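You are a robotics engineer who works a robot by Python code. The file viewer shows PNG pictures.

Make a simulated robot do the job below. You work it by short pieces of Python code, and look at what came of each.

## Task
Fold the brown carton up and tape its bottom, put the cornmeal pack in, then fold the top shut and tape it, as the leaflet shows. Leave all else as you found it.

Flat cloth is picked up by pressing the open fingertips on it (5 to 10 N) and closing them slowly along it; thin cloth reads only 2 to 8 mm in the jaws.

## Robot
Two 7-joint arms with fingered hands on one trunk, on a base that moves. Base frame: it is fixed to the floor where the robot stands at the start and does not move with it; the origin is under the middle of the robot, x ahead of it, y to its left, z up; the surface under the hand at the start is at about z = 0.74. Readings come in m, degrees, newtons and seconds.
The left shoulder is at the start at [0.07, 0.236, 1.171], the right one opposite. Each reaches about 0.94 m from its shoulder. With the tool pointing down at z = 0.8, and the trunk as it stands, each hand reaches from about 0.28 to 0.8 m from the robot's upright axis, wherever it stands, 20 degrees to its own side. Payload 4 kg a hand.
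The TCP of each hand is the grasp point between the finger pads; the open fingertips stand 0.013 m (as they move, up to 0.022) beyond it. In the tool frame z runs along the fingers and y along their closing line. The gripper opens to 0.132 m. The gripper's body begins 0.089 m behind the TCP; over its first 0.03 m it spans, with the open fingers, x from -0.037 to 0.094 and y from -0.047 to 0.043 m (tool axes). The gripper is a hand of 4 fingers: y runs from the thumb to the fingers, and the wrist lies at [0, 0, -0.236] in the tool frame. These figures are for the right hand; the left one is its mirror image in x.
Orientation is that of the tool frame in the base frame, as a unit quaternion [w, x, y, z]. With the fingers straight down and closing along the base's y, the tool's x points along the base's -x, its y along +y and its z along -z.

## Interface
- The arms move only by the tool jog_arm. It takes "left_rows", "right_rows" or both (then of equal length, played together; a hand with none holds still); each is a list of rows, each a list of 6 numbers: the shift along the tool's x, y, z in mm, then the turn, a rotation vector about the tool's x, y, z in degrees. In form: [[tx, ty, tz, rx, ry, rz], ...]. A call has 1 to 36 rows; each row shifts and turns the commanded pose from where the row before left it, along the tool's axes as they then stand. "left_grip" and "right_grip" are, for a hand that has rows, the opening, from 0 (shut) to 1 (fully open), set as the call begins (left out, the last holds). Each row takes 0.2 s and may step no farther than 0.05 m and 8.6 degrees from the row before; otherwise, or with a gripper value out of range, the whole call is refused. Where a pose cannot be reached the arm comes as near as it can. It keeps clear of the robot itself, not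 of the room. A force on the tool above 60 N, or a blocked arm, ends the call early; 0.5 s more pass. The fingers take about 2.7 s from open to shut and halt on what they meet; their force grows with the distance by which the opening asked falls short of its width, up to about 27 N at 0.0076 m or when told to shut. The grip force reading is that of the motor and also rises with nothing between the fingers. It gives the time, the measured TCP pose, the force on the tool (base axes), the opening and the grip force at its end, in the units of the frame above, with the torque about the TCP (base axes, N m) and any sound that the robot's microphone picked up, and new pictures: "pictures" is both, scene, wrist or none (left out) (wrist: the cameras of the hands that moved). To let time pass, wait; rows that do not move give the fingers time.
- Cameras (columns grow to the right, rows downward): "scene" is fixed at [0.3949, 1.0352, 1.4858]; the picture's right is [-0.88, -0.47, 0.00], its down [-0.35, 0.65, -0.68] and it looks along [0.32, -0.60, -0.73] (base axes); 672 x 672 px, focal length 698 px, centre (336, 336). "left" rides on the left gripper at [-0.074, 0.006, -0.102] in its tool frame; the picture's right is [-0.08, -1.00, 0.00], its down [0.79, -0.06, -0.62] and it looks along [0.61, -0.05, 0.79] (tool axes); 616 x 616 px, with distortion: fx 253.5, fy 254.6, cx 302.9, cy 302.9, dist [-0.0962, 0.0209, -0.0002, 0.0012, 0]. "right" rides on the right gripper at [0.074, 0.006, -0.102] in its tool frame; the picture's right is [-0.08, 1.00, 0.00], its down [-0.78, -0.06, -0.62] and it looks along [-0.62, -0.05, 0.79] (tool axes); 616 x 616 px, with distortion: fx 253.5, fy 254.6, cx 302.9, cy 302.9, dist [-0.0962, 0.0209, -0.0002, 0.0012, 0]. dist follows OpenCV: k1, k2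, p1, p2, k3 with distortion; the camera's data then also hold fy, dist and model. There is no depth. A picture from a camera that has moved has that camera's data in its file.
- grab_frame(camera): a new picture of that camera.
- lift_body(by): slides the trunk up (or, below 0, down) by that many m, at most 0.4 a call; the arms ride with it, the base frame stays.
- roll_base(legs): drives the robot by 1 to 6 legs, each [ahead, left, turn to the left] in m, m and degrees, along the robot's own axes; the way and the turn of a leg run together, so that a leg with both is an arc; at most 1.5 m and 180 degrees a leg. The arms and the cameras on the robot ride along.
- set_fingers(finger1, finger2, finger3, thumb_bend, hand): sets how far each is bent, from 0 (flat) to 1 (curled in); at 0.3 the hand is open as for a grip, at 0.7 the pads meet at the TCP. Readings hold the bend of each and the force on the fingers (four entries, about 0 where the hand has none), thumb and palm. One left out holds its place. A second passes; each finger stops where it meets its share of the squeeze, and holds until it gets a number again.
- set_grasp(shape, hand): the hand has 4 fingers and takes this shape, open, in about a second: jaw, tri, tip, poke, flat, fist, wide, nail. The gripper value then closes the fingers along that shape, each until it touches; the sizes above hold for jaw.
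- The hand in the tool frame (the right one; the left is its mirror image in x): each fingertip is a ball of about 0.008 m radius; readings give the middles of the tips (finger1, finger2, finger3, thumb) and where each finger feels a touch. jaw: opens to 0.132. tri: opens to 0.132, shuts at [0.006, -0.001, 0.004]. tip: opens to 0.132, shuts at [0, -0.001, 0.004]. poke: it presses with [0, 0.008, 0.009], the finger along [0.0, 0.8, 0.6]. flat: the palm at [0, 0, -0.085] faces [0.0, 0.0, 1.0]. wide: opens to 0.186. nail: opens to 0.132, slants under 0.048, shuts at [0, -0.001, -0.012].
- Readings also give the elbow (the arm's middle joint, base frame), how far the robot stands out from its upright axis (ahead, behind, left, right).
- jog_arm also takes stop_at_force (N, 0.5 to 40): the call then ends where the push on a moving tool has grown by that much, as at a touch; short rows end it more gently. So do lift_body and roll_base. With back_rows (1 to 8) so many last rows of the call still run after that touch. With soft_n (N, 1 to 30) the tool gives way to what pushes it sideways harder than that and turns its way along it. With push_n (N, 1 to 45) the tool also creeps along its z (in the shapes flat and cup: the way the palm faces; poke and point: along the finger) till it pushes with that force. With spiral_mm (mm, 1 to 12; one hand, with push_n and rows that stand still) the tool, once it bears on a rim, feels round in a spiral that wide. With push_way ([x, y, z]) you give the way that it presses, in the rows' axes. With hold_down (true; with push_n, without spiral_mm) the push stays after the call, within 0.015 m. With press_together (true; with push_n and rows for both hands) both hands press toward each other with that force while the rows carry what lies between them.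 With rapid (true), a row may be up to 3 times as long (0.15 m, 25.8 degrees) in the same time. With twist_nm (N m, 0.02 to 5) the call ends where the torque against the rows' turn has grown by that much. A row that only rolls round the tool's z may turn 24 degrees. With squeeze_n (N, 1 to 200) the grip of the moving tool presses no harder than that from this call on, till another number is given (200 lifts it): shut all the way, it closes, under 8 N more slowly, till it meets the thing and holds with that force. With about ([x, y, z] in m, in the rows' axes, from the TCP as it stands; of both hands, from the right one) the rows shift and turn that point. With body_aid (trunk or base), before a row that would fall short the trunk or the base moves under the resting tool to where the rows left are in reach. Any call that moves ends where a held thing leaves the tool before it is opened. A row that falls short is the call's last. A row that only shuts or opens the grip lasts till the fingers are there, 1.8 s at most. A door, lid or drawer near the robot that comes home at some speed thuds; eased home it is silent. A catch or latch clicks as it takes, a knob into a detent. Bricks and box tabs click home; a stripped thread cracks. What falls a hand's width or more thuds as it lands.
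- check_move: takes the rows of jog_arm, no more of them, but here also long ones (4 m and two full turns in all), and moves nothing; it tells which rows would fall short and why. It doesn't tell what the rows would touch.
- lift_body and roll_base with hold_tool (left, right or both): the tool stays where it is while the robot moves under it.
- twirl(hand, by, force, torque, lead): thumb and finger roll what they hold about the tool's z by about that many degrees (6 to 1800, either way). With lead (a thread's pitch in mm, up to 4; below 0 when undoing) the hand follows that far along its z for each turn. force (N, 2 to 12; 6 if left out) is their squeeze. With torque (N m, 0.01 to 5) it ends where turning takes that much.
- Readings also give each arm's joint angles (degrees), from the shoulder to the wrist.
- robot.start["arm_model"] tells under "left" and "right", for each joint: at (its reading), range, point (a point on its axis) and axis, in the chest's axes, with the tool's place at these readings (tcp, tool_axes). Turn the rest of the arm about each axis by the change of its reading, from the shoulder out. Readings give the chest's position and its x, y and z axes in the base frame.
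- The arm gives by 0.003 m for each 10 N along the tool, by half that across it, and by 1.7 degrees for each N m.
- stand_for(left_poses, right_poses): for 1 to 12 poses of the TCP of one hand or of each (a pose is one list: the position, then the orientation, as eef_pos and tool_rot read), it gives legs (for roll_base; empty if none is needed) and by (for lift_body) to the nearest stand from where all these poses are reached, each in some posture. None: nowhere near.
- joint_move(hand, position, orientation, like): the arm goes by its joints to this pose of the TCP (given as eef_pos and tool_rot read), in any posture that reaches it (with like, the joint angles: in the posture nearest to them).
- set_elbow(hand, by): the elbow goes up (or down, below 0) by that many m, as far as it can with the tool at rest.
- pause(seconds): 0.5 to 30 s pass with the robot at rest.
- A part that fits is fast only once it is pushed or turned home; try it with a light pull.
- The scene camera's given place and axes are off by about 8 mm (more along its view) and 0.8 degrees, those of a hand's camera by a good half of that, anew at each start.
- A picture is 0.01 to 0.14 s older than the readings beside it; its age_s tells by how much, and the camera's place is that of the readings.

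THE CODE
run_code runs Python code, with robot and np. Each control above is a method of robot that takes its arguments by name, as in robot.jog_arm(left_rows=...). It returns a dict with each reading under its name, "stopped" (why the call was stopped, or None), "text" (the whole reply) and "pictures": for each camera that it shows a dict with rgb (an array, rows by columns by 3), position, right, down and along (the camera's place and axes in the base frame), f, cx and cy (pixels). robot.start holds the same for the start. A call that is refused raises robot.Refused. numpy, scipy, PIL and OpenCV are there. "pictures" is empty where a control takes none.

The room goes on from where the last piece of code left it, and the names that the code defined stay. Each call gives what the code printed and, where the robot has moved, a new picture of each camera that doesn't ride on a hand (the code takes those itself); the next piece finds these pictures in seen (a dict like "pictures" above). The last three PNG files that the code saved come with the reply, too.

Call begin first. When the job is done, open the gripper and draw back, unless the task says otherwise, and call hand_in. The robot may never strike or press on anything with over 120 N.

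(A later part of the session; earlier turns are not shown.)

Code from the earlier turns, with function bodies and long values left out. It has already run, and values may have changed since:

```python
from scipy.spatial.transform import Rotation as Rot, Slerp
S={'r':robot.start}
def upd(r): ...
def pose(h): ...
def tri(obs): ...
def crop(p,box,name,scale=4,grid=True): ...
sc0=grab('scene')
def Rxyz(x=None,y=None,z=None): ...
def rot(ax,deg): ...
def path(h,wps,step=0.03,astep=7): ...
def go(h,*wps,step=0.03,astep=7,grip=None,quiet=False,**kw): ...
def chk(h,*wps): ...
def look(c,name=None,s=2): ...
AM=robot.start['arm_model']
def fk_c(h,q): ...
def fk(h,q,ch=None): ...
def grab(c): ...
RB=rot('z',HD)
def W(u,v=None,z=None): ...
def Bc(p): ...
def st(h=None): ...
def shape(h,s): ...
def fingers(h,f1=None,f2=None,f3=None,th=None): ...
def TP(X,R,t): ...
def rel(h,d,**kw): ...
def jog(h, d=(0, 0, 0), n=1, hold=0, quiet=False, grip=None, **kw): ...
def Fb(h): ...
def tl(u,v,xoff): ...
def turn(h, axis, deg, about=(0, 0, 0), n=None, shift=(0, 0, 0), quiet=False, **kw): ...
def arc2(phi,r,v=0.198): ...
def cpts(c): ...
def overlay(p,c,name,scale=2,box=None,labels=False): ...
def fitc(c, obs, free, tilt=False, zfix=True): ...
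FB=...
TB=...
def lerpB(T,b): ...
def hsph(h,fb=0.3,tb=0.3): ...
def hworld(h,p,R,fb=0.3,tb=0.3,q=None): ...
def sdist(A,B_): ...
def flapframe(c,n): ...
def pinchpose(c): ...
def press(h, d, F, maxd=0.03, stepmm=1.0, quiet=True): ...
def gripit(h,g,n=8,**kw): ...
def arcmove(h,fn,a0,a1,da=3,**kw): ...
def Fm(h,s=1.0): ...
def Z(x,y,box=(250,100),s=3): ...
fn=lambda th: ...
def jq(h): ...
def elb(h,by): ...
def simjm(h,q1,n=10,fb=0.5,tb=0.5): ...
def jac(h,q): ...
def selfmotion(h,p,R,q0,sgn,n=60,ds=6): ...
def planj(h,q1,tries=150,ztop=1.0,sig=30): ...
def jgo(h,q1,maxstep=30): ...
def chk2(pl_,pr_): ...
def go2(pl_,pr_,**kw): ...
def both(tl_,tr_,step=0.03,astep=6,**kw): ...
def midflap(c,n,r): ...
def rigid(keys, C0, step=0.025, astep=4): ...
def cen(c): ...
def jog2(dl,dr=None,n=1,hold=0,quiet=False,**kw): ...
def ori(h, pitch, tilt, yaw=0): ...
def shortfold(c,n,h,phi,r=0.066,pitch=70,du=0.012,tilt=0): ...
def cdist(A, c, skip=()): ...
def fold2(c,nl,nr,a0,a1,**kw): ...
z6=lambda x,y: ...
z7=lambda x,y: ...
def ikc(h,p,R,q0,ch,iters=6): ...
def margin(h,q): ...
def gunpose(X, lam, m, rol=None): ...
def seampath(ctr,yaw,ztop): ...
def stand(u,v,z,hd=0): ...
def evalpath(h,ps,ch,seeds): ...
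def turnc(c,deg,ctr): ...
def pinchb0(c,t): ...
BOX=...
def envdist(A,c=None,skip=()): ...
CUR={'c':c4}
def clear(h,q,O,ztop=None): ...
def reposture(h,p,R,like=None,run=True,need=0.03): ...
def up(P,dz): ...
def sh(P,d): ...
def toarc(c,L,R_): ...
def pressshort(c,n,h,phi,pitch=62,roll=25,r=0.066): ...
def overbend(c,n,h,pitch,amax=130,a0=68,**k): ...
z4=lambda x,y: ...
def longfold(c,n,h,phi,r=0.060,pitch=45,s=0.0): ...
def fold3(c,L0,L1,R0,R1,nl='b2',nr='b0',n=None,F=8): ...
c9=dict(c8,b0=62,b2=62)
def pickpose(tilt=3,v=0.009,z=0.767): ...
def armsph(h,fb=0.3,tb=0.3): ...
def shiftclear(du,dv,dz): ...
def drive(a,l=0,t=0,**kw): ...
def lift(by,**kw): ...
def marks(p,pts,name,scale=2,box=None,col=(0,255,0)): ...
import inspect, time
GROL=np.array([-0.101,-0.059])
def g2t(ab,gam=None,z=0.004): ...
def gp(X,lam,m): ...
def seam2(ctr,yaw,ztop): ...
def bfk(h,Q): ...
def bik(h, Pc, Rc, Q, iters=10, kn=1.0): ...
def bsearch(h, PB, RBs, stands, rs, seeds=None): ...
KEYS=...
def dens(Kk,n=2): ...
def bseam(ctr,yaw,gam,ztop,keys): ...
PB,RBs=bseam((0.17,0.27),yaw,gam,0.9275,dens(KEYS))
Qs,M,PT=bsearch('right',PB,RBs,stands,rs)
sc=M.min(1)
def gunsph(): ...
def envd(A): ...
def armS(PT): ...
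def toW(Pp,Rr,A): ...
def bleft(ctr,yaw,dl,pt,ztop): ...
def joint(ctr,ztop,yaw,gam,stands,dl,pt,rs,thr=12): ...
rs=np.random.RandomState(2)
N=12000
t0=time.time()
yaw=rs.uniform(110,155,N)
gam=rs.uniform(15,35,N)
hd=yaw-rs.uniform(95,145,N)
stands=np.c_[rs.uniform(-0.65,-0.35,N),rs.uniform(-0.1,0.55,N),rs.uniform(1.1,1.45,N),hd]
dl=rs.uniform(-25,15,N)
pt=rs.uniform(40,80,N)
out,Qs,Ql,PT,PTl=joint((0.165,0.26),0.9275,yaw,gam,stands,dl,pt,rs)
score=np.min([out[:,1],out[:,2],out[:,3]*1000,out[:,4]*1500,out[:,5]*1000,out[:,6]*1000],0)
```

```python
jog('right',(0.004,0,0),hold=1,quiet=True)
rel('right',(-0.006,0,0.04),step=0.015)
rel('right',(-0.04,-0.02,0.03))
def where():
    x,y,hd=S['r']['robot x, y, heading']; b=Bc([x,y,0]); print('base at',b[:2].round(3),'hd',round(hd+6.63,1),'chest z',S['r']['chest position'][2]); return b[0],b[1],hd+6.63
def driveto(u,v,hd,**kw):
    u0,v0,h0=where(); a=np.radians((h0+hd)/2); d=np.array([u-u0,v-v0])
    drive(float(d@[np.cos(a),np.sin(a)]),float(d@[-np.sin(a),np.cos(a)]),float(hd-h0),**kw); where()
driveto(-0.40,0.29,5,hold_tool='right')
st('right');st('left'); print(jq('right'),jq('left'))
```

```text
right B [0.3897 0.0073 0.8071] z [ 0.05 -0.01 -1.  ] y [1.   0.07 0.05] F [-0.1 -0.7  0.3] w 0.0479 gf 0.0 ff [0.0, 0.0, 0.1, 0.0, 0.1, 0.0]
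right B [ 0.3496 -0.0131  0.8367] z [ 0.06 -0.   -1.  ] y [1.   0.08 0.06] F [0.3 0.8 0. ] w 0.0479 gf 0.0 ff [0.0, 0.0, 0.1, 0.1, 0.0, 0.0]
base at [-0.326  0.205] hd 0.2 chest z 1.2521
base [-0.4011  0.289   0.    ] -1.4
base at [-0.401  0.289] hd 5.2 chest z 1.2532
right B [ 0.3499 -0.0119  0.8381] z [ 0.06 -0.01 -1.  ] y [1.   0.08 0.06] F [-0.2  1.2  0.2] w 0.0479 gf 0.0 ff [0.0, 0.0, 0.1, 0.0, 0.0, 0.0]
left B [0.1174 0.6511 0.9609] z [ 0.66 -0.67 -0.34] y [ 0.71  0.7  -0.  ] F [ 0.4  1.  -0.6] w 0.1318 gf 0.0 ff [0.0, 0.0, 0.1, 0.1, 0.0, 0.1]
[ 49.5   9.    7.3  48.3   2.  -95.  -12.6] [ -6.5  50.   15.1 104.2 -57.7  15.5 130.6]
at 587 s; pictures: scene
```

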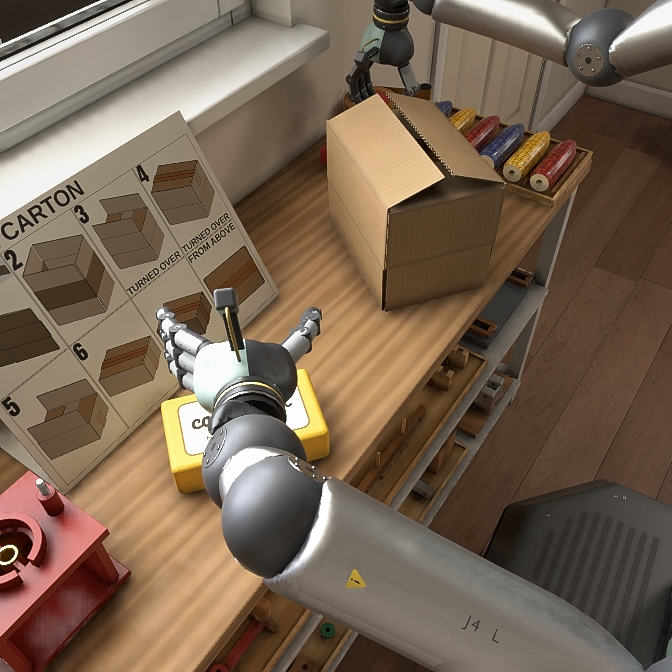

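```python
shape('left','wide'); r=S['r']; print(r['left_fingertips'],r['left_bend'],r['left_grip_width'])
print(FB); print(TB)
for b in (0,0.1,0.15,0.2,0.3): print(b,lerpB(FB,b).round(3).tolist(),lerpB(TB,b).round(3).tolist())
pl=look('left','l.png',2)
```

```text
[[-0.0235, 0.1017, -0.012], [0.0, 0.1016, -0.012], [0.0225, 0.102, -0.0121], [0.0002, -0.1007, -0.0155]] [0.02, 0.02, 0.02, 0.0] 0.1851
{0: [(0.1035, -0.013), (0.09, -0.028), (0.064, -0.052), (0.029, -0.09)], 0.3: [(0.074, 0.005), (0.068, -0.014), (0.056, -0.046), (0.029, -0.09)], 0.5: [(0.041, 0.005), (0.051, -0.011), (0.054, -0.045), (0.029, -0.09)], 0.7: [(0.008, 0.005), (0.023, -0.008), (0.037, -0.039), (0.029, -0.09)], 1.0: [(-0.022, -0.044), (-0.008, -0.03), (0.022, -0.035), (0.029, -0.09)]}
{0: [(-0.095, -0.008), (-0.087, -0.025), (-0.066, -0.05), (-0.038, -0.087)], 0.3: [(-0.076, 0.004), (-0.072, -0.013), (-0.059, -0.044), (-0.038, -0.087)], 0.5: [(-0.043, 0.004), (-0.049, -0.015), (-0.06, -0.046), (-0.038, -0.087)], 0.7: [(-0.01, 0.004), (-0.022, -0.012), (-0.044, -0.038), (-0.038, -0.087)], 1.0: [(0.022, -0.044), (0.008, -0.028), (-0.024, -0.033), (-0.038, -0.087)]}
0 [[0.104, -0.013], [0.09, -0.028], [0.064, -0.052], [0.029, -0.09]] [[-0.095, -0.008], [-0.087, -0.025], [-0.066, -0.05], [-0.038, -0.087]]
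0.1 [[0.094, -0.007], [0.083, -0.023], [0.061, -0.05], [0.029, -0.09]] [[-0.089, -0.004], [-0.082, -0.021], [-0.064, -0.048], [-0.038, -0.087]]
0.15 [[0.089, -0.004], [0.079, -0.021], [0.06, -0.049], [0.029, -0.09]] [[-0.085, -0.002], [-0.079, -0.019], [-0.062, -0.047], [-0.038, -0.087]]
0.2 [[0.084, -0.001], [0.075, -0.019], [0.059, -0.048], [0.029, -0.09]] [[-0.082, 0.0], [-0.077, -0.017], [-0.061, -0.046], [-0.038, -0.087]]
0.3 [[0.074, 0.005], [0.068, -0.014], [0.056, -0.046], [0.029, -0.09]] [[-0.076, 0.004], [-0.072, -0.013], [-0.059, -0.044], [-0.038, -0.087]]
at 588 s; pictures: scene, l.png
```

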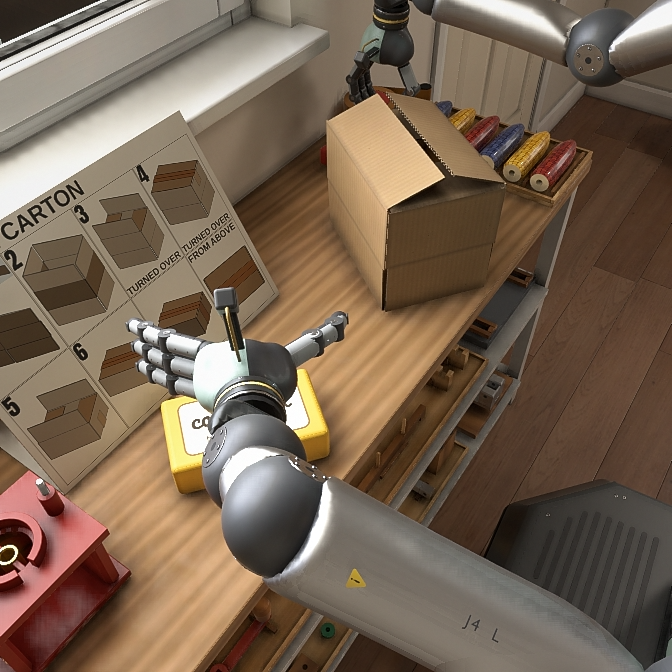

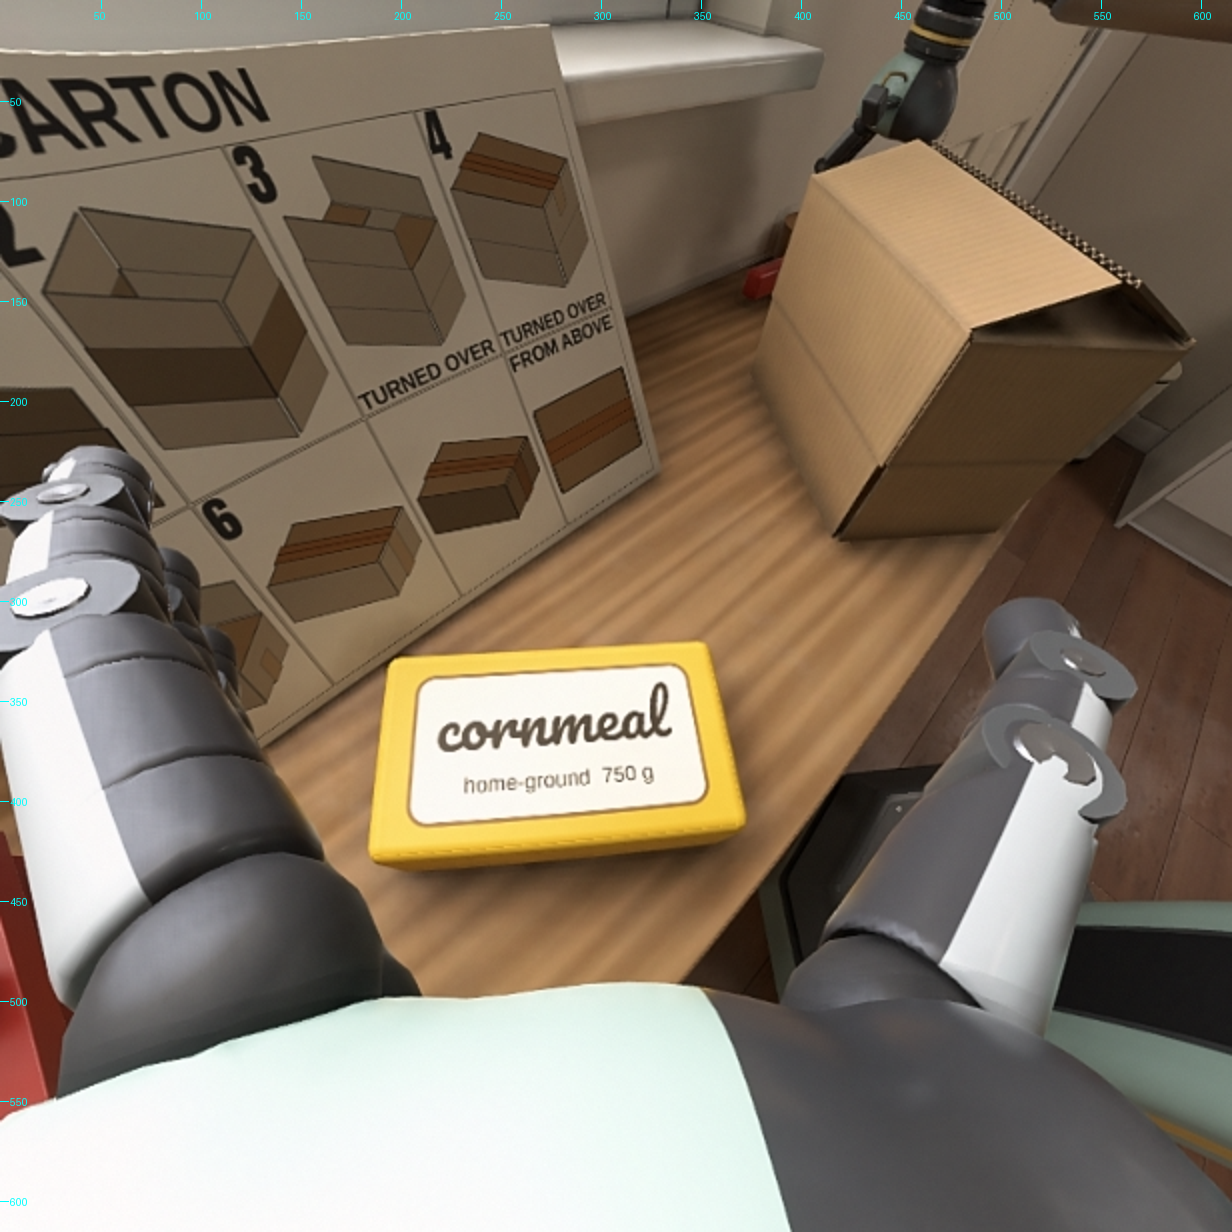

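```python
pkL=pl
crop(pl,(170,300,390,450),'l.png',6)
crop(sc0,(150,360,350,510),'s.png',6)
overlay(pl,c9,'l2.png',4,(360,50,616,290))
```

```text
at 588 s; pictures: l.png, s.png, l2.png
```

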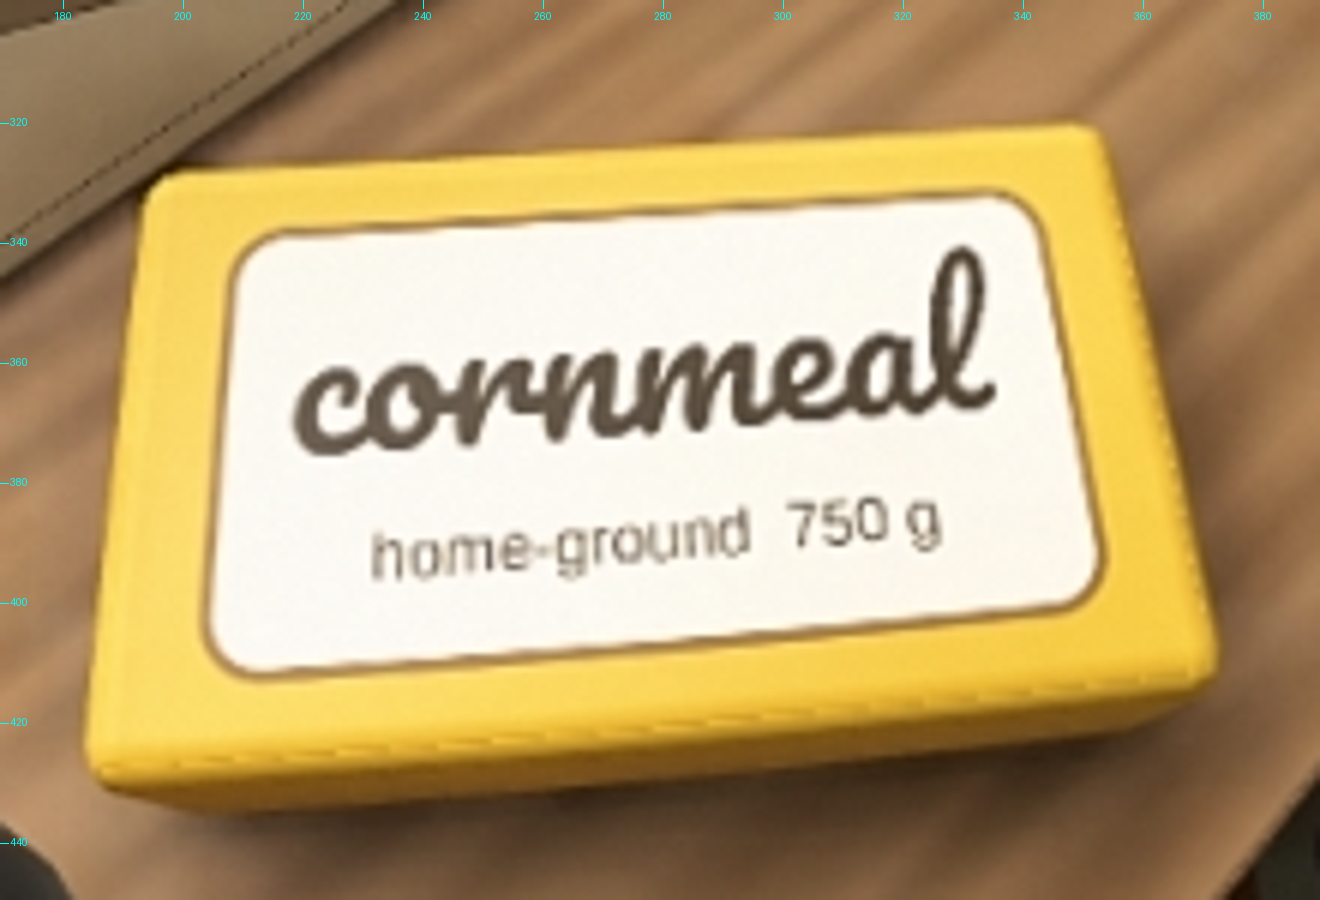

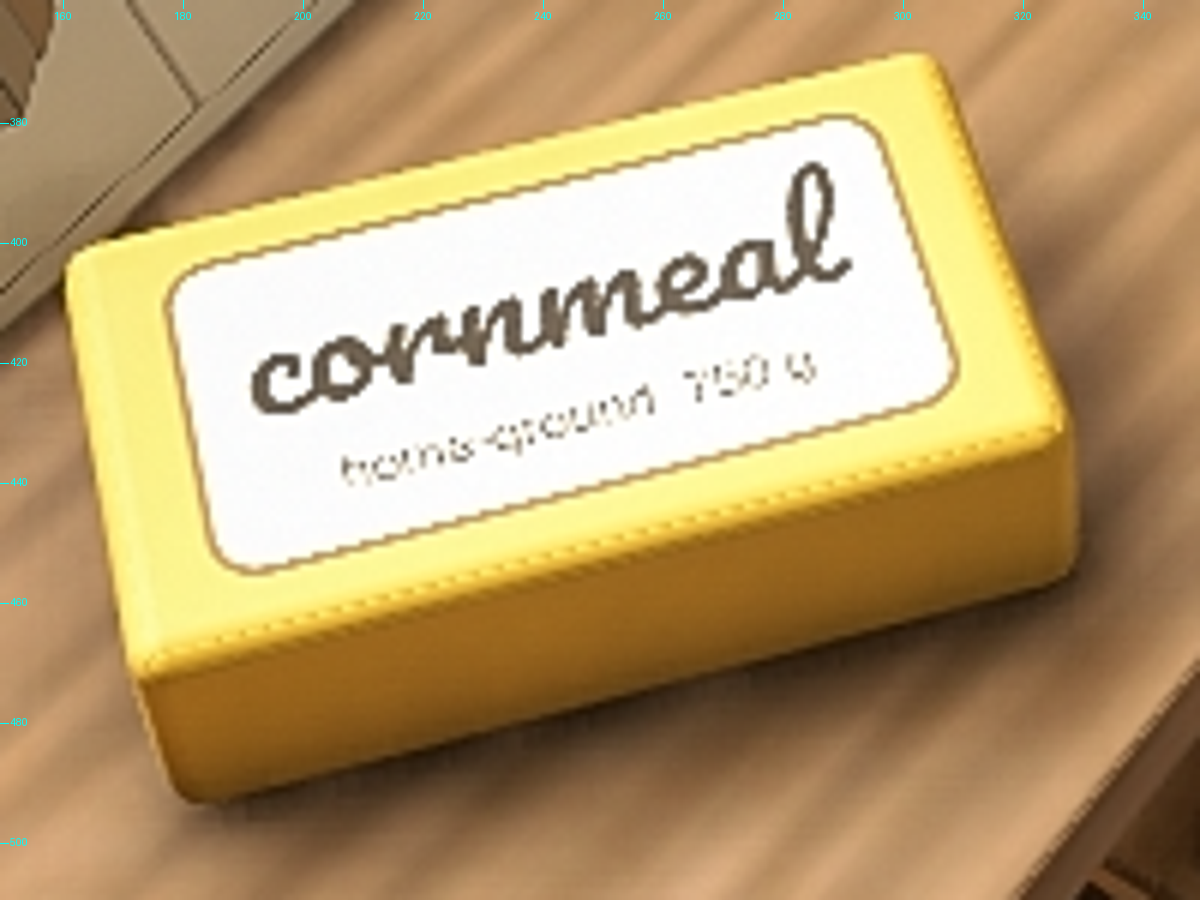

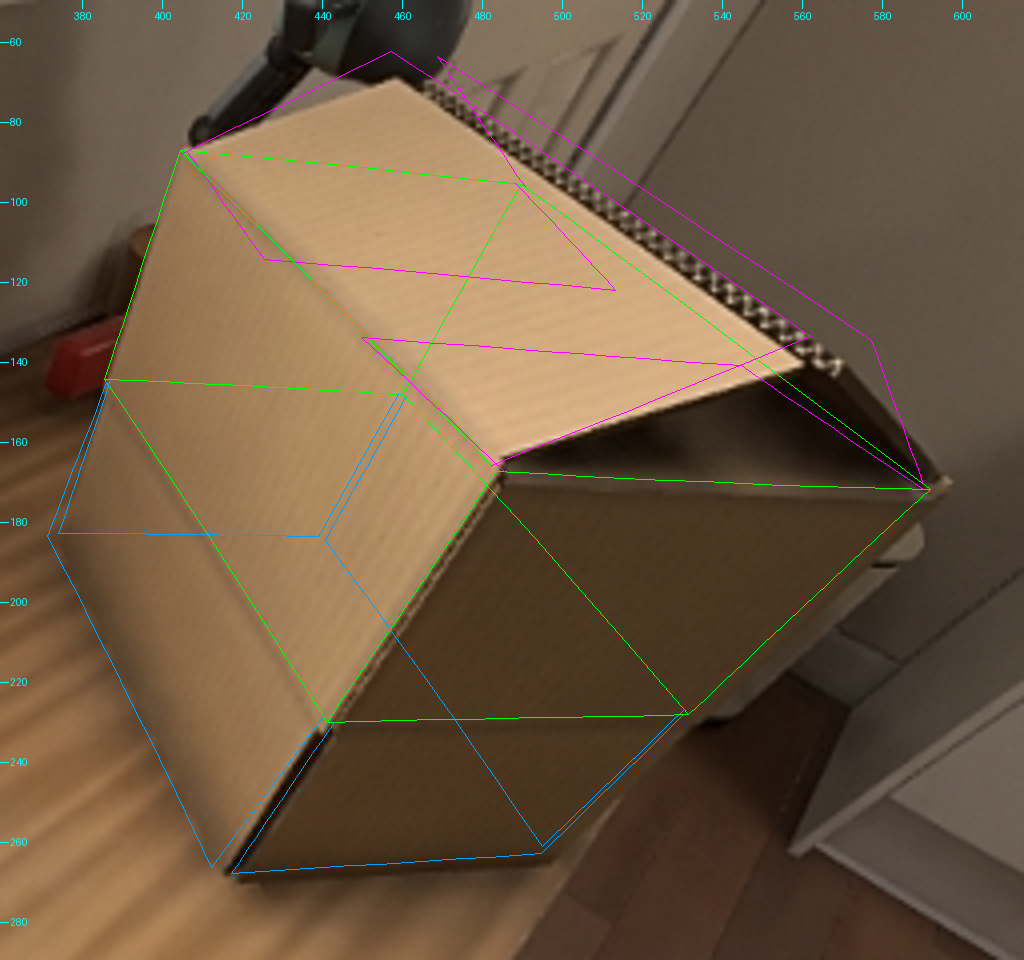

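```python
PK={}
for k,a,b in [('A',(194,328.5),(159.5,400.5)),('B',(353,319.5),(305,367)),('C',(373.5,414),(328.5,431.5)),('D',(182.5,432),(172,473)),('l',(330,341),(285,387)),('c',(219,368),(192,424))]:
    x=tri([(pkL,*a),(sc0,*b)]); x=x[0] if isinstance(x,tuple) else x; PK[k]=Bc(x); print(k,PK[k].round(4))
print(np.linalg.norm(PK['A']-PK['B']),np.linalg.norm(PK['D']-PK['C']),np.linalg.norm(PK['A']-PK['D']),np.linalg.norm(PK['B']-PK['C']))
def Rb(h,az,pitch,roll=0): return RB@rot('z',az)@rot('y',pitch)@rot('x',roll)@Rxyz(x=[0,0,-1 if h=='left' else 1],z=[1,0,0])
def mn(yaw): m=np.array([np.cos(np.radians(yaw)),np.sin(np.radians(yaw)),0]); return m,np.array([m[1],-m[0],0])
C0=np.array([0.1648,0.2190,0.875]); m,n=mn(144.8)
def endL(gap): return TP(C0+m*(0.1205+0.008+gap),Rb('left',-35.2,25),[-0.005,0,0.005])
Rr=RB@rot(m,-8)@Rxyz(y=-m,z=[0,0,-1])
print((RB.T@Rr).round(2))
def endR(gap): return TP(C0-m*(0.1205+0.008+gap)-n*0.01+[0,0,0.005],Rr,[0,-0.1007,-0.0155])
CUR['c']=c9
for g in (0.02,0):
    print(envdist(hworld('right',*endR(g),0,0),c9),envdist(hworld('right',*endR(g),0,0)),envdist(hworld('left',*endL(g),0.45,0.45),c9))
chk('left',endL(0.08),endL(0)); chk('right',endR(0.03),endR(0))
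```

```text
A [0.2322 0.6935 0.7973]
B [0.1175 0.5464 0.7957]
C [0.0331 0.6141 0.7991]
D [0.1478 0.7603 0.7969]
l [0.1169 0.5894 0.7992]
c [0.1737 0.6985 0.8006]
0.18654665564115103 0.18583599479863647 0.10762122271426601 0.10825848981713976
[[ 0.57  0.82  0.08]
 [ 0.81 -0.58  0.11]
 [ 0.14  0.   -0.99]]
(-0.003, 'sill', 41) (-0.003, 'sill', 41) (0.011, 'w3', 0)
(0.004, 'w1', 27) (0.014, 'sill', 41) (-0.009, 'w3', 0)
4 rows: every row is in reach
left fingertips at the last pose, as now bent (base frame): [[0.673, 0.366, 0.897], [0.666, 0.372, 0.877], [0.659, 0.379, 0.856], [0.529, 0.223, 0.877]]
3 rows: every row is in reach
right fingertips at the last pose, as now bent (base frame): [[0.911, 0.037, 0.862], [0.896, 0.02, 0.859], [0.881, 0.003, 0.856], [0.848, 0.063, 0.861]]
at 588 s; pictures: scene
```

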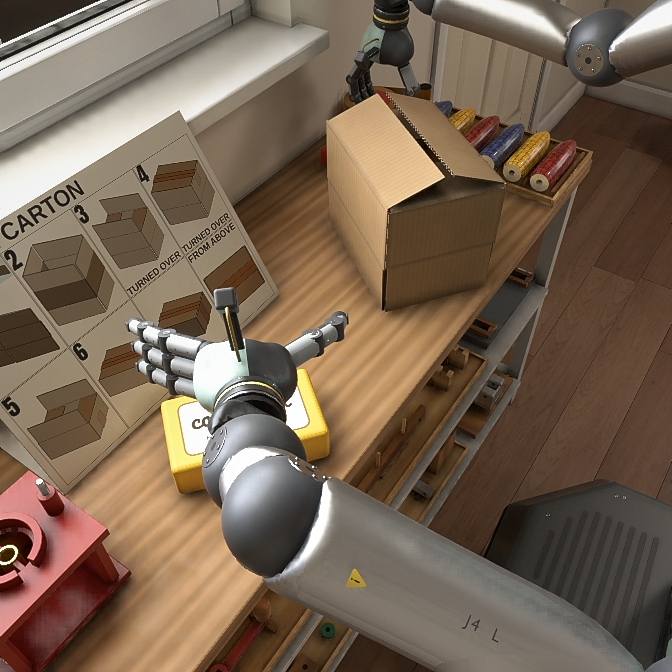

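```python
shape('left','jaw'); gripit('left',0.6,n=3)
fingers('right',0.55,0.55,0.55,0.0)
TL=np.array(S['r']['left_fingertips']); TR=np.array(S['r']['right_fingertips']); print(TL,TR)
Rl=Rb('left',-35.2+6.5,25); print('advance',(TL@(RB.T@Rl).T)@(-m))
def endL(gap): return TP(C0+m*(0.1205+0.008+gap)+[0,0,0.008],Rl,(TL[0]+TL[3])/2)
Rr=RB@rot(m,-12)@rot('z',-17)@Rxyz(y=[1,0,0],z=[0,0,-1])
def endR(gap): return TP(C0-m*(0.1205+0.008+gap)-n*0.015+[0,0,0.005],Rr,TR[3])
for g in (0.015,0):
    print(envdist(hworld('right',*endR(g),0.55,0),c9),envdist(hworld('right',*endR(g),0.55,0)),envdist(hworld('left',*endL(g),0.45,0.45),c9))
for p_,R_ in path('right',[endR(0.015)],0.03,7): print(envdist(hworld('right',p_,R_,0.55,0),c9))
for p_,R_ in path('left',[endL(0.07),endL(0.015)],0.06,15): print(envdist(hworld('left',p_,R_,0.45,0.45),c9))
```

```text
left B [0.1176 0.6509 0.9608] z [ 0.66 -0.67 -0.34] y [ 0.71  0.7  -0.  ] F [ 0.1  0.2 -0.6] w 0.0792 gf 0.0 ff [0.0, 0.0, 0.0, 0.0, 0.1, 0.0]
[[-0.0231  0.047   0.0053]
 [-0.0008  0.0485  0.005 ]
 [ 0.0236  0.0468  0.0051]
 [ 0.0001 -0.0498  0.0042]] [[ 0.023   0.0326  0.0046]
 [-0.0006  0.0331  0.005 ]
 [-0.0233  0.0324  0.0053]
 [-0.0001 -0.0739  0.0005]]
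advance [ 0.0092 -0.0007 -0.0106  0.0094]
(-0.007, 'w1', 27) (0.024, 'sill', 6) (0.013, 'w3', 27)
(-0.009, 'w1', 31) (0.035, 'sill', 6) (-0.002, 'w3', 27)
(0.046, 'sill', 8)
(0.035, 'sill', 7)
(0.027, 'w1', 27)
(0.01, 'w1', 27)
(-0.007, 'w1', 27)
(0.115, 'pack', 18)
(0.101, 'pack', 18)
(0.086, 'pack', 18)
(0.082, 'pack', 20)
(0.082, 'w2', 0)
(0.068, 'w3', 27)
(0.013, 'w3', 27)
at 592 s; pictures: scene
```

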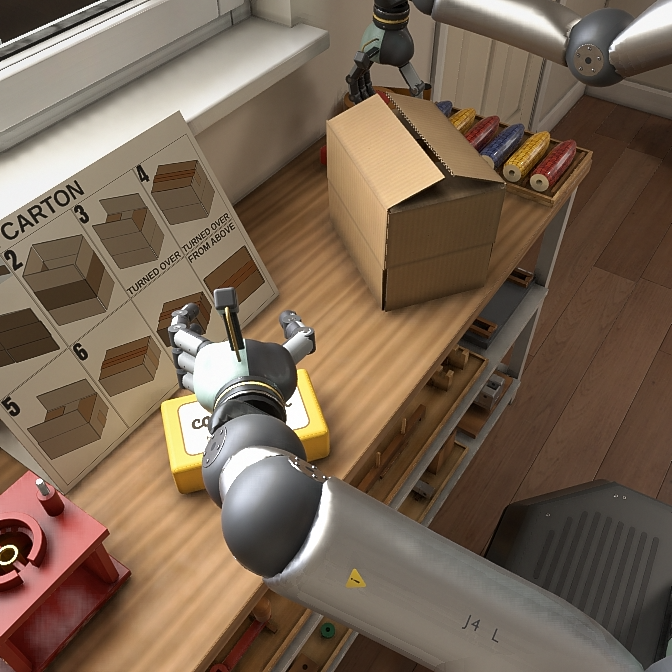

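```python
fingers('right',0.55,0.55,0.55,0.0); upd(robot.pause(seconds=0.5))
TR=np.array(S['r']['right_fingertips']); print(TR[3],S['r']['right_bend'])
if TR[3][1]<-0.09:
    print(envdist(hworld('right',*endR(0.015),0.55,0),c9))
    go('left',endL(0.07),endL(0.015)); go('right',endR(0.015),step=0.02)
    pr=look('right','r.png',1); pl=look('left','l.png',1)
```

```text
[ 0.     -0.0978 -0.0112] [0.55, 0.55, 0.55, 0.3]
(0.007, 'sill', 7)
left B [0.0411 0.3089 0.873 ] z [ 0.8  -0.43 -0.42] y [ 0.48  0.88 -0.  ] F [-0.1 -0.2  0.5] w 0.0792 gf 0.1 ff [0.0, 0.0, 0.0, 0.1, 0.0, 0.1]
right B [0.3683 0.0968 0.8742] z [ 0.12  0.17 -0.98] y [ 0.95 -0.3   0.06] F [-3.   0.7 -1. ] w 0.1185 gf 1.7 ff [2.8, 0.0, 0.1, 0.0, 0.1, 0.0]
at 599 s; pictures: scene, r.png, l.png
```

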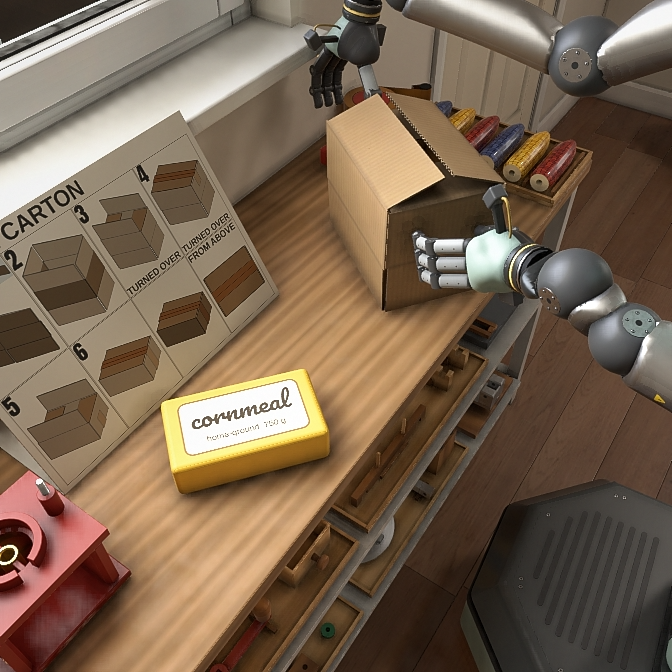

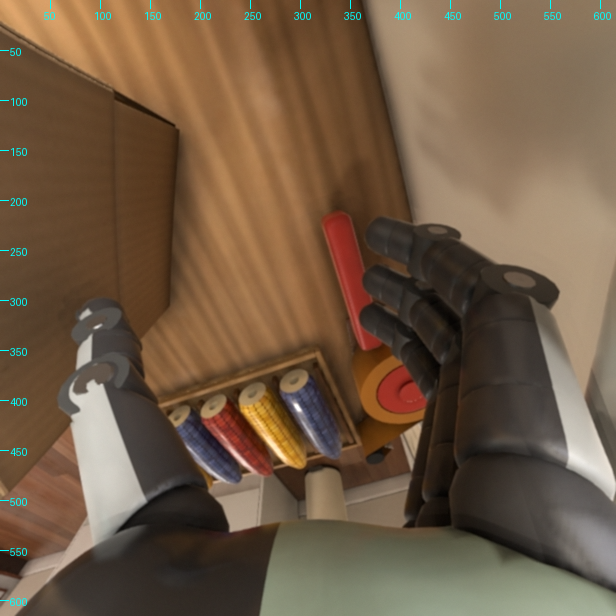

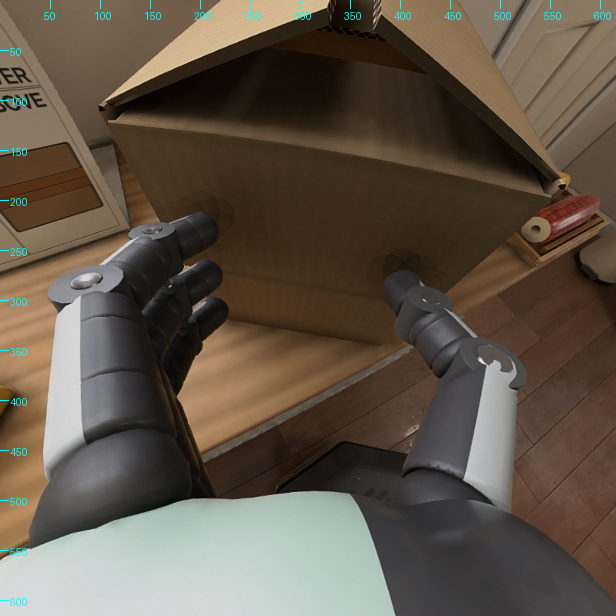

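```python
p_,R_=pose('right'); tch=S['r'].get('right_touch'); print(tch, [Bc(p_+R_@np.array(t)).round(3) for t in tch if t is not None] if tch else None)
BOX['sill']=([0.416,0.05,0.94],[0.5,1.5,0.99])
jog2(-m*0.012,m*0.012,n=3,hold=2)
for i in range(6):
    fl=Fb('left')@m; fr=-Fb('right')@m
    if min(fl,fr)>3: break
    jog2(-m*0.0015,m*0.0015,n=1,hold=2,quiet=True); print(Fb('left').round(1),Fb('right').round(1),S['r']['left_finger forces'],S['r']['right_finger forces'])
st()
```

```text
[[0.026, 0.051, -0.0681], None, None, None] [array([0.416, 0.094, 0.949])]
left B [0.05   0.2998 0.8733] z [ 0.79 -0.44 -0.42] y [ 0.48  0.88 -0.  ] F [-3.3  1.2  0.5] w 0.0791 gf 0.0 ff [1.0, 0.0, 0.0, 0.1, 2.3, 0.1]
right B [0.3593 0.1028 0.8747] z [ 0.12  0.17 -0.98] y [ 0.95 -0.3   0.06] F [ 3.2 -2.3  0.5] w 0.1124 gf 1.9 ff [0.0, 0.1, 0.0, 0.0, 3.8, 0.1]
left B [0.05   0.2998 0.8733] z [ 0.79 -0.44 -0.42] y [ 0.48  0.88 -0.  ] F [-3.3  1.2  0.5] w 0.0791 gf 0.0 ff [1.0, 0.0, 0.0, 0.1, 2.3, 0.1]
right B [0.3593 0.1028 0.8747] z [ 0.12  0.17 -0.98] y [ 0.95 -0.3   0.06] F [ 3.2 -2.3  0.5] w 0.1124 gf 1.9 ff [0.0, 0.1, 0.0, 0.0, 3.8, 0.1]
at 601 s; pictures: scene
```

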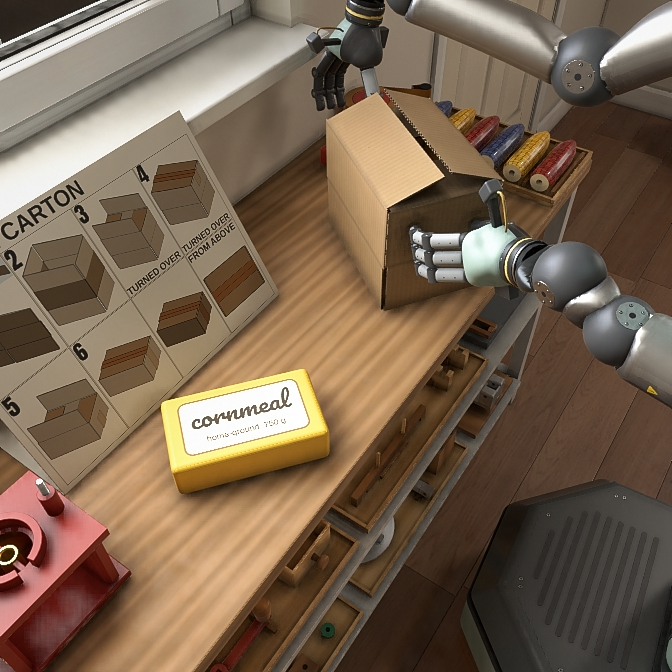

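```python
pl_,pr_=rigid([([0.168,0.285,0.877],rot('z',-15))],C0,step=0.006,astep=1.5)
print([envdist(hworld('right',p_,R_,0.55,0.05))[0] for p_,R_ in pr_])
if min(envdist(hworld('right',p_,R_,0.55,0.05))[0] for p_,R_ in pr_)>0.004:
    go2(pl_,pr_,stop_at_force=8)
    m,n=mn(129.8)
    jog2(m*0.02,-m*0.015,n=3,hold=1)
    c10=turnc(c9,-15,(0.168,0.285)); c10['b0']=c10['b2']=69; CUR['c']=c10
    ps=grab('scene'); overlay(ps,c10,'s.png',4,(270,90,510,350))
```

```text
[0.008, 0.009, 0.011, 0.013, 0.015, 0.017, 0.02, 0.022, 0.025, 0.028, 0.032, 0.035]
STOPPED: stopped in row 5 (left hand): the force on the tool changed by as much as was asked; the commanded pose now lies on the row's line, as far along as the tool got
>> stopped in row 5 (left hand): the force on the tool changed by as much as was asked; the commanded pose now lies on the row's line, as far along as the tool got
left B [0.0555 0.3336 0.8735] z [ 0.75 -0.5  -0.43] y [0.55 0.83 0.  ] F [-2.9  2.4 -0.5] w 0.0795 gf 0.1 ff [1.7, 0.0, 0.1, 0.0, 2.1, 0.0]
right B [0.3515 0.1051 0.8766] z [ 0.14  0.16 -0.98] y [ 0.93 -0.37  0.07] F [ 2.7 -3.2 -1.1] w 0.1196 gf 1.6 ff [0.1, 0.0, 0.1, 0.0, 3.8, 0.0]
left B [0.0457 0.3479 0.8756] z [ 0.76 -0.5  -0.42] y [ 0.55  0.83 -0.  ] F [ 0.2 -0.5 -0.8] w 0.0795 gf 0.1 ff [0.1, 0.1, 0.0, 0.0, 0.1, 0.1]
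right B [0.3608 0.097  0.8736] z [ 0.13  0.16 -0.98] y [ 0.92 -0.38  0.06] F [0.2 0.1 0.6] w 0.1187 gf 0.2 ff [0.1, 0.0, 0.0, 0.0, 0.1, 0.0]
at 605 s; pictures: scene, s.png
```

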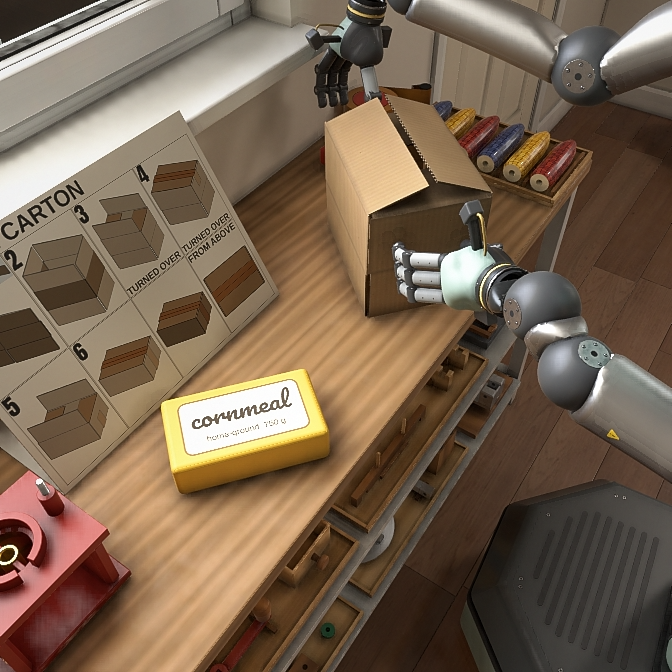

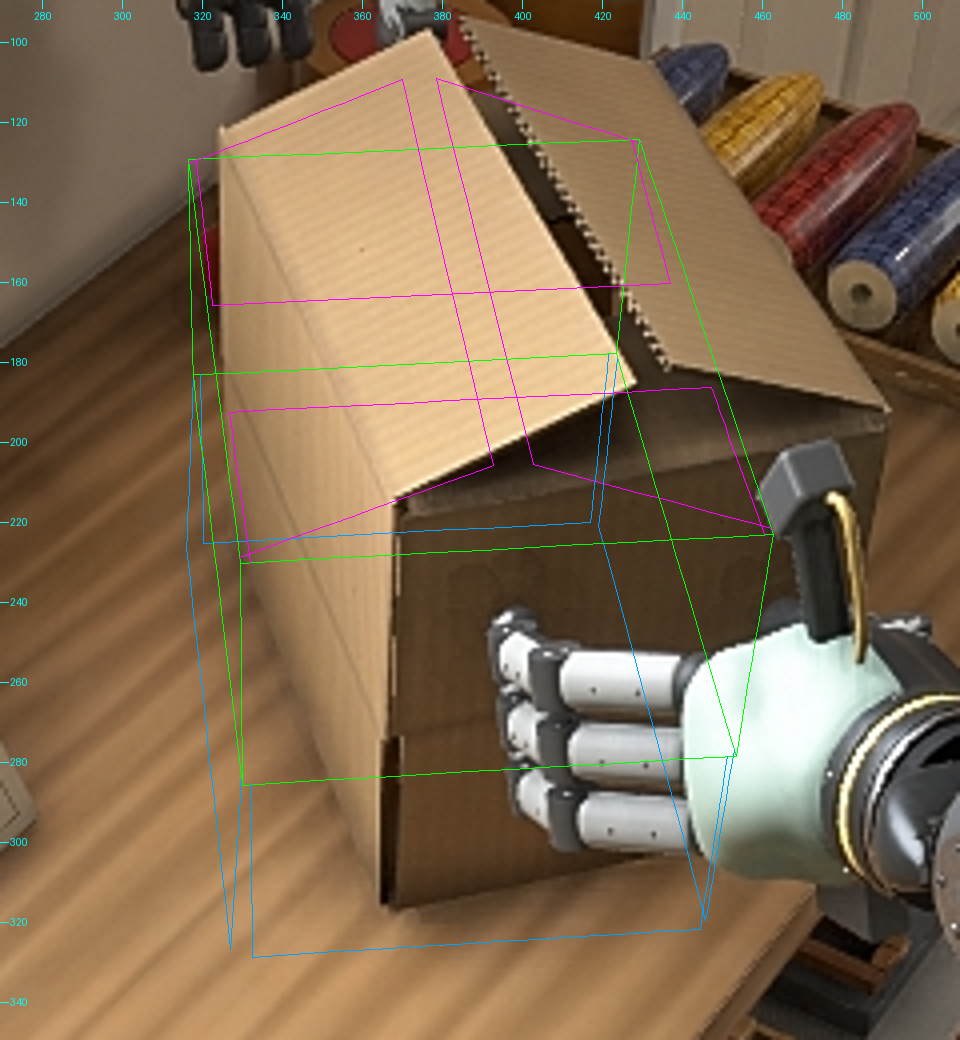

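```python
jog2(-m*0.02,m*0.015,n=4,hold=2)
C1=C0+(np.array([0.168,0.285,0.877])-C0)*0.35; C1[2]=0.875
pl_,pr_=rigid([([0.168,0.285,0.876],rot('z',-15*0.65))],C1,step=0.002,astep=1.5)
go2(pl_,pr_,stop_at_force=20)
if not S['r']['stopped']:
    jog2(m*0.02,-m*0.015,n=3,hold=1)
ps=grab('scene'); overlay(ps,c10,'s.png',4,(270,90,510,350))
```

```text
left B [0.0576 0.3323 0.8739] z [ 0.75 -0.5  -0.42] y [ 0.55  0.83 -0.  ] F [-4.9  2.   0.3] w 0.0794 gf 0.0 ff [1.8, 0.0, 0.1, 0.0, 2.9, 0.1]
right B [0.3521 0.1068 0.8772] z [ 0.13  0.16 -0.98] y [ 0.93 -0.37  0.06] F [ 1.9 -2.9  0.8] w 0.1169 gf 2.4 ff [0.0, 0.0, 0.0, 0.0, 4.2, 0.0]
left B [0.0785 0.3908 0.8761] z [ 0.66 -0.62 -0.42] y [0.69 0.73 0.  ] F [-2.   1.9  0.8] w 0.0794 gf 0.0 ff [0.6, 0.1, 0.0, 0.0, 1.3, 0.1]
right B [0.3263 0.122  0.8757] z [ 0.16  0.13 -0.98] y [ 0.85 -0.53  0.07] F [ 2.4 -1.9 -0.3] w 0.1123 gf 1.3 ff [0.1, 0.0, 0.0, 0.0, 2.6, 0.0]
left B [0.0651 0.4068 0.876 ] z [ 0.66 -0.62 -0.42] y [0.69 0.73 0.  ] F [-0.7  0.5 -0.1] w 0.0792 gf 0.1 ff [0.1, 0.0, 0.0, 0.0, 0.1, 0.0]
right B [0.3368 0.1103 0.8778] z [ 0.16  0.13 -0.98] y [ 0.85 -0.53  0.07] F [-0.1 -0.4  0.8] w 0.1186 gf 0.1 ff [0.0, 0.0, 0.0, 0.1, 0.0, 0.0]
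at 613 s; pictures: scene, s.png
```

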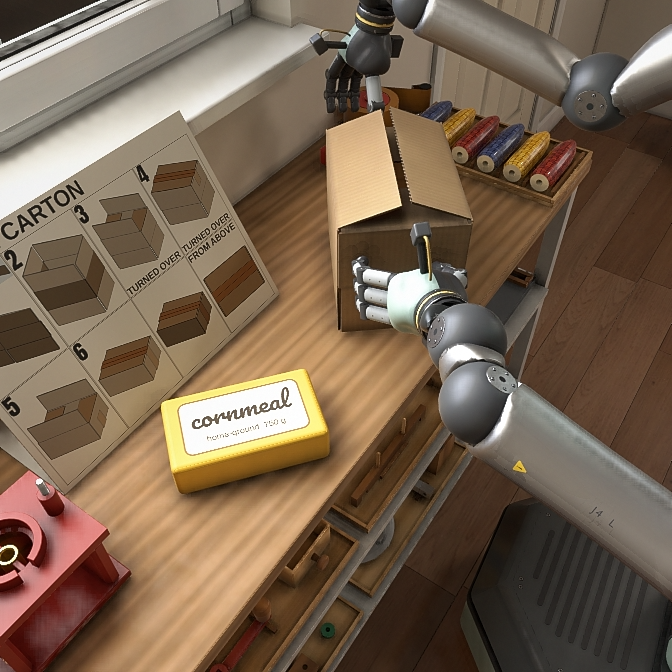

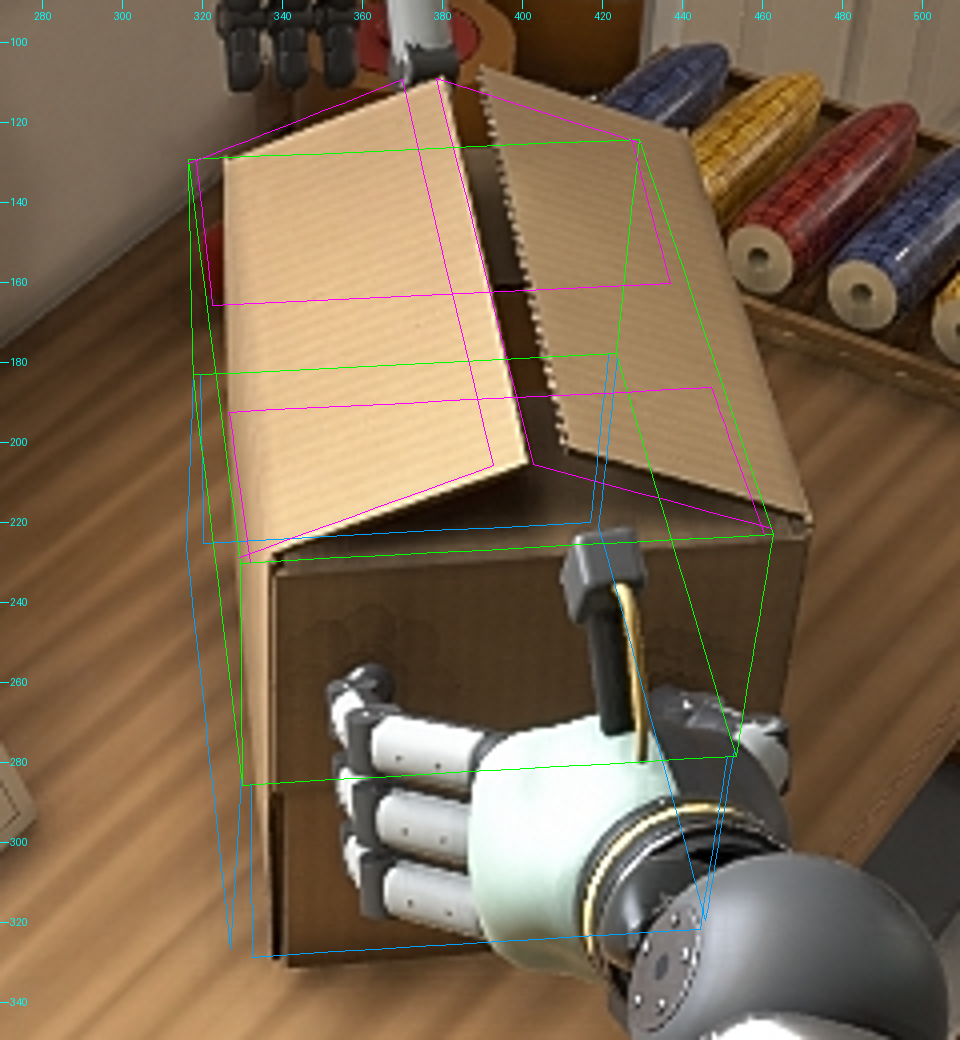

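```python
c10=fitc(c10,[(ps,'bc2',325.5,129),(ps,'bc3',337.5,230.5),(ps,'bc0',471.5,222.5),(ps,'bc1',441.5,123),(ps,'b2e0',380,108.5),(ps,'b2e1',401.5,205),(ps,'b0e1',389.5,106),(ps,'b0e0',411,201),(ps,'tc3',339,287.5)],['b0','b2']); CUR['c']=c10
print(cen(c10),{k:v.round(3) for k,v in cpts(c10).items() if k[:2]=='bc'})
rel('left',m*0.05+[0,0,0.03],quiet=True)
shape('right','jaw') if False else None
gripit('right',0.42,n=5)
GUN=dict(c=np.array([0.420,-0.083]),psi=-2.0)
def gax(G): a=np.radians(G['psi']); return np.array([-np.sin(a),np.cos(a),0]),np.array([np.cos(a),np.sin(a),0])
def gpt(G,a,b,z): A,B_=gax(G); return np.array([G['c'][0],G['c'][1],z])+a*A+b*B_
def hgrip(G,z=0.765,a=0.092,tilt=3):
    A,B_=gax(G); return TP(gpt(G,a,-0.0243,z),RB@Rxyz(x=A,z=np.array([0,0,-1.])*np.cos(np.radians(tilt))+B_*np.sin(np.radians(tilt))),[0,0,0.004])
w1=(W(0.35,0.01,0.86),hgrip(GUN)[1]); w2=hgrip(GUN,0.82)
print([envdist(hworld('right',p_,R_,0.52,0.52),c10) for p_,R_ in path('right',[w1,w2,hgrip(GUN)],0.04,15)])
go('right',w1,w2,stop_at_force=None) if False else go('right',w1,w2)
pr=look('right','r.png',2)
```

```text
res [0.7 1.3 0.9 2.9 0.5 0.2 0.2 2.7 2.9]
o [0.0155 0.3171 0.831 ] x [ 0.6284 -0.7779  0.    ] z [0.     0.0001 1.    ] {'b0': 65.6136, 'b2': 68.4946}
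[0.1581 0.2771 0.8793] {'bc0': array([0.016, 0.317, 0.928]), 'bc1': array([0.167, 0.13 , 0.928]), 'bc2': array([0.301, 0.237, 0.928]), 'bc3': array([0.149, 0.425, 0.927])}
right B [0.3366 0.1105 0.8778] z [ 0.16  0.13 -0.98] y [ 0.85 -0.53  0.07] F [ 0.5 -0.6 -0.7] w 0.0558 gf 0.0 ff [0.1, 0.0, 0.0, 0.0, 0.0, 0.0]
[(0.019, 'sill', 6), (0.018, 'sill', 7), (0.024, 'sill', 7), (0.011, 'sill', 37), (-0.006, 'sill', 41), (0.003, 'sill', 36), (0.005, 'sill', 40)]
>> right hand out of reach, approached as far as the arm can: row 8 (row 8: the arm is stretched; short by 0.013 m and 0.0 degrees)
right B [0.3915 0.0092 0.8296] z [ 0.06 -0.01 -1.  ] y [ 1.   -0.04  0.06] F [0.5 0.2 0.1] w 0.0558 gf 0.1 ff [0.0, 0.0, 0.0, 0.0, 0.1, 0.0]
  off by 0.0092 0.4
at 619 s; pictures: scene, r.png
```

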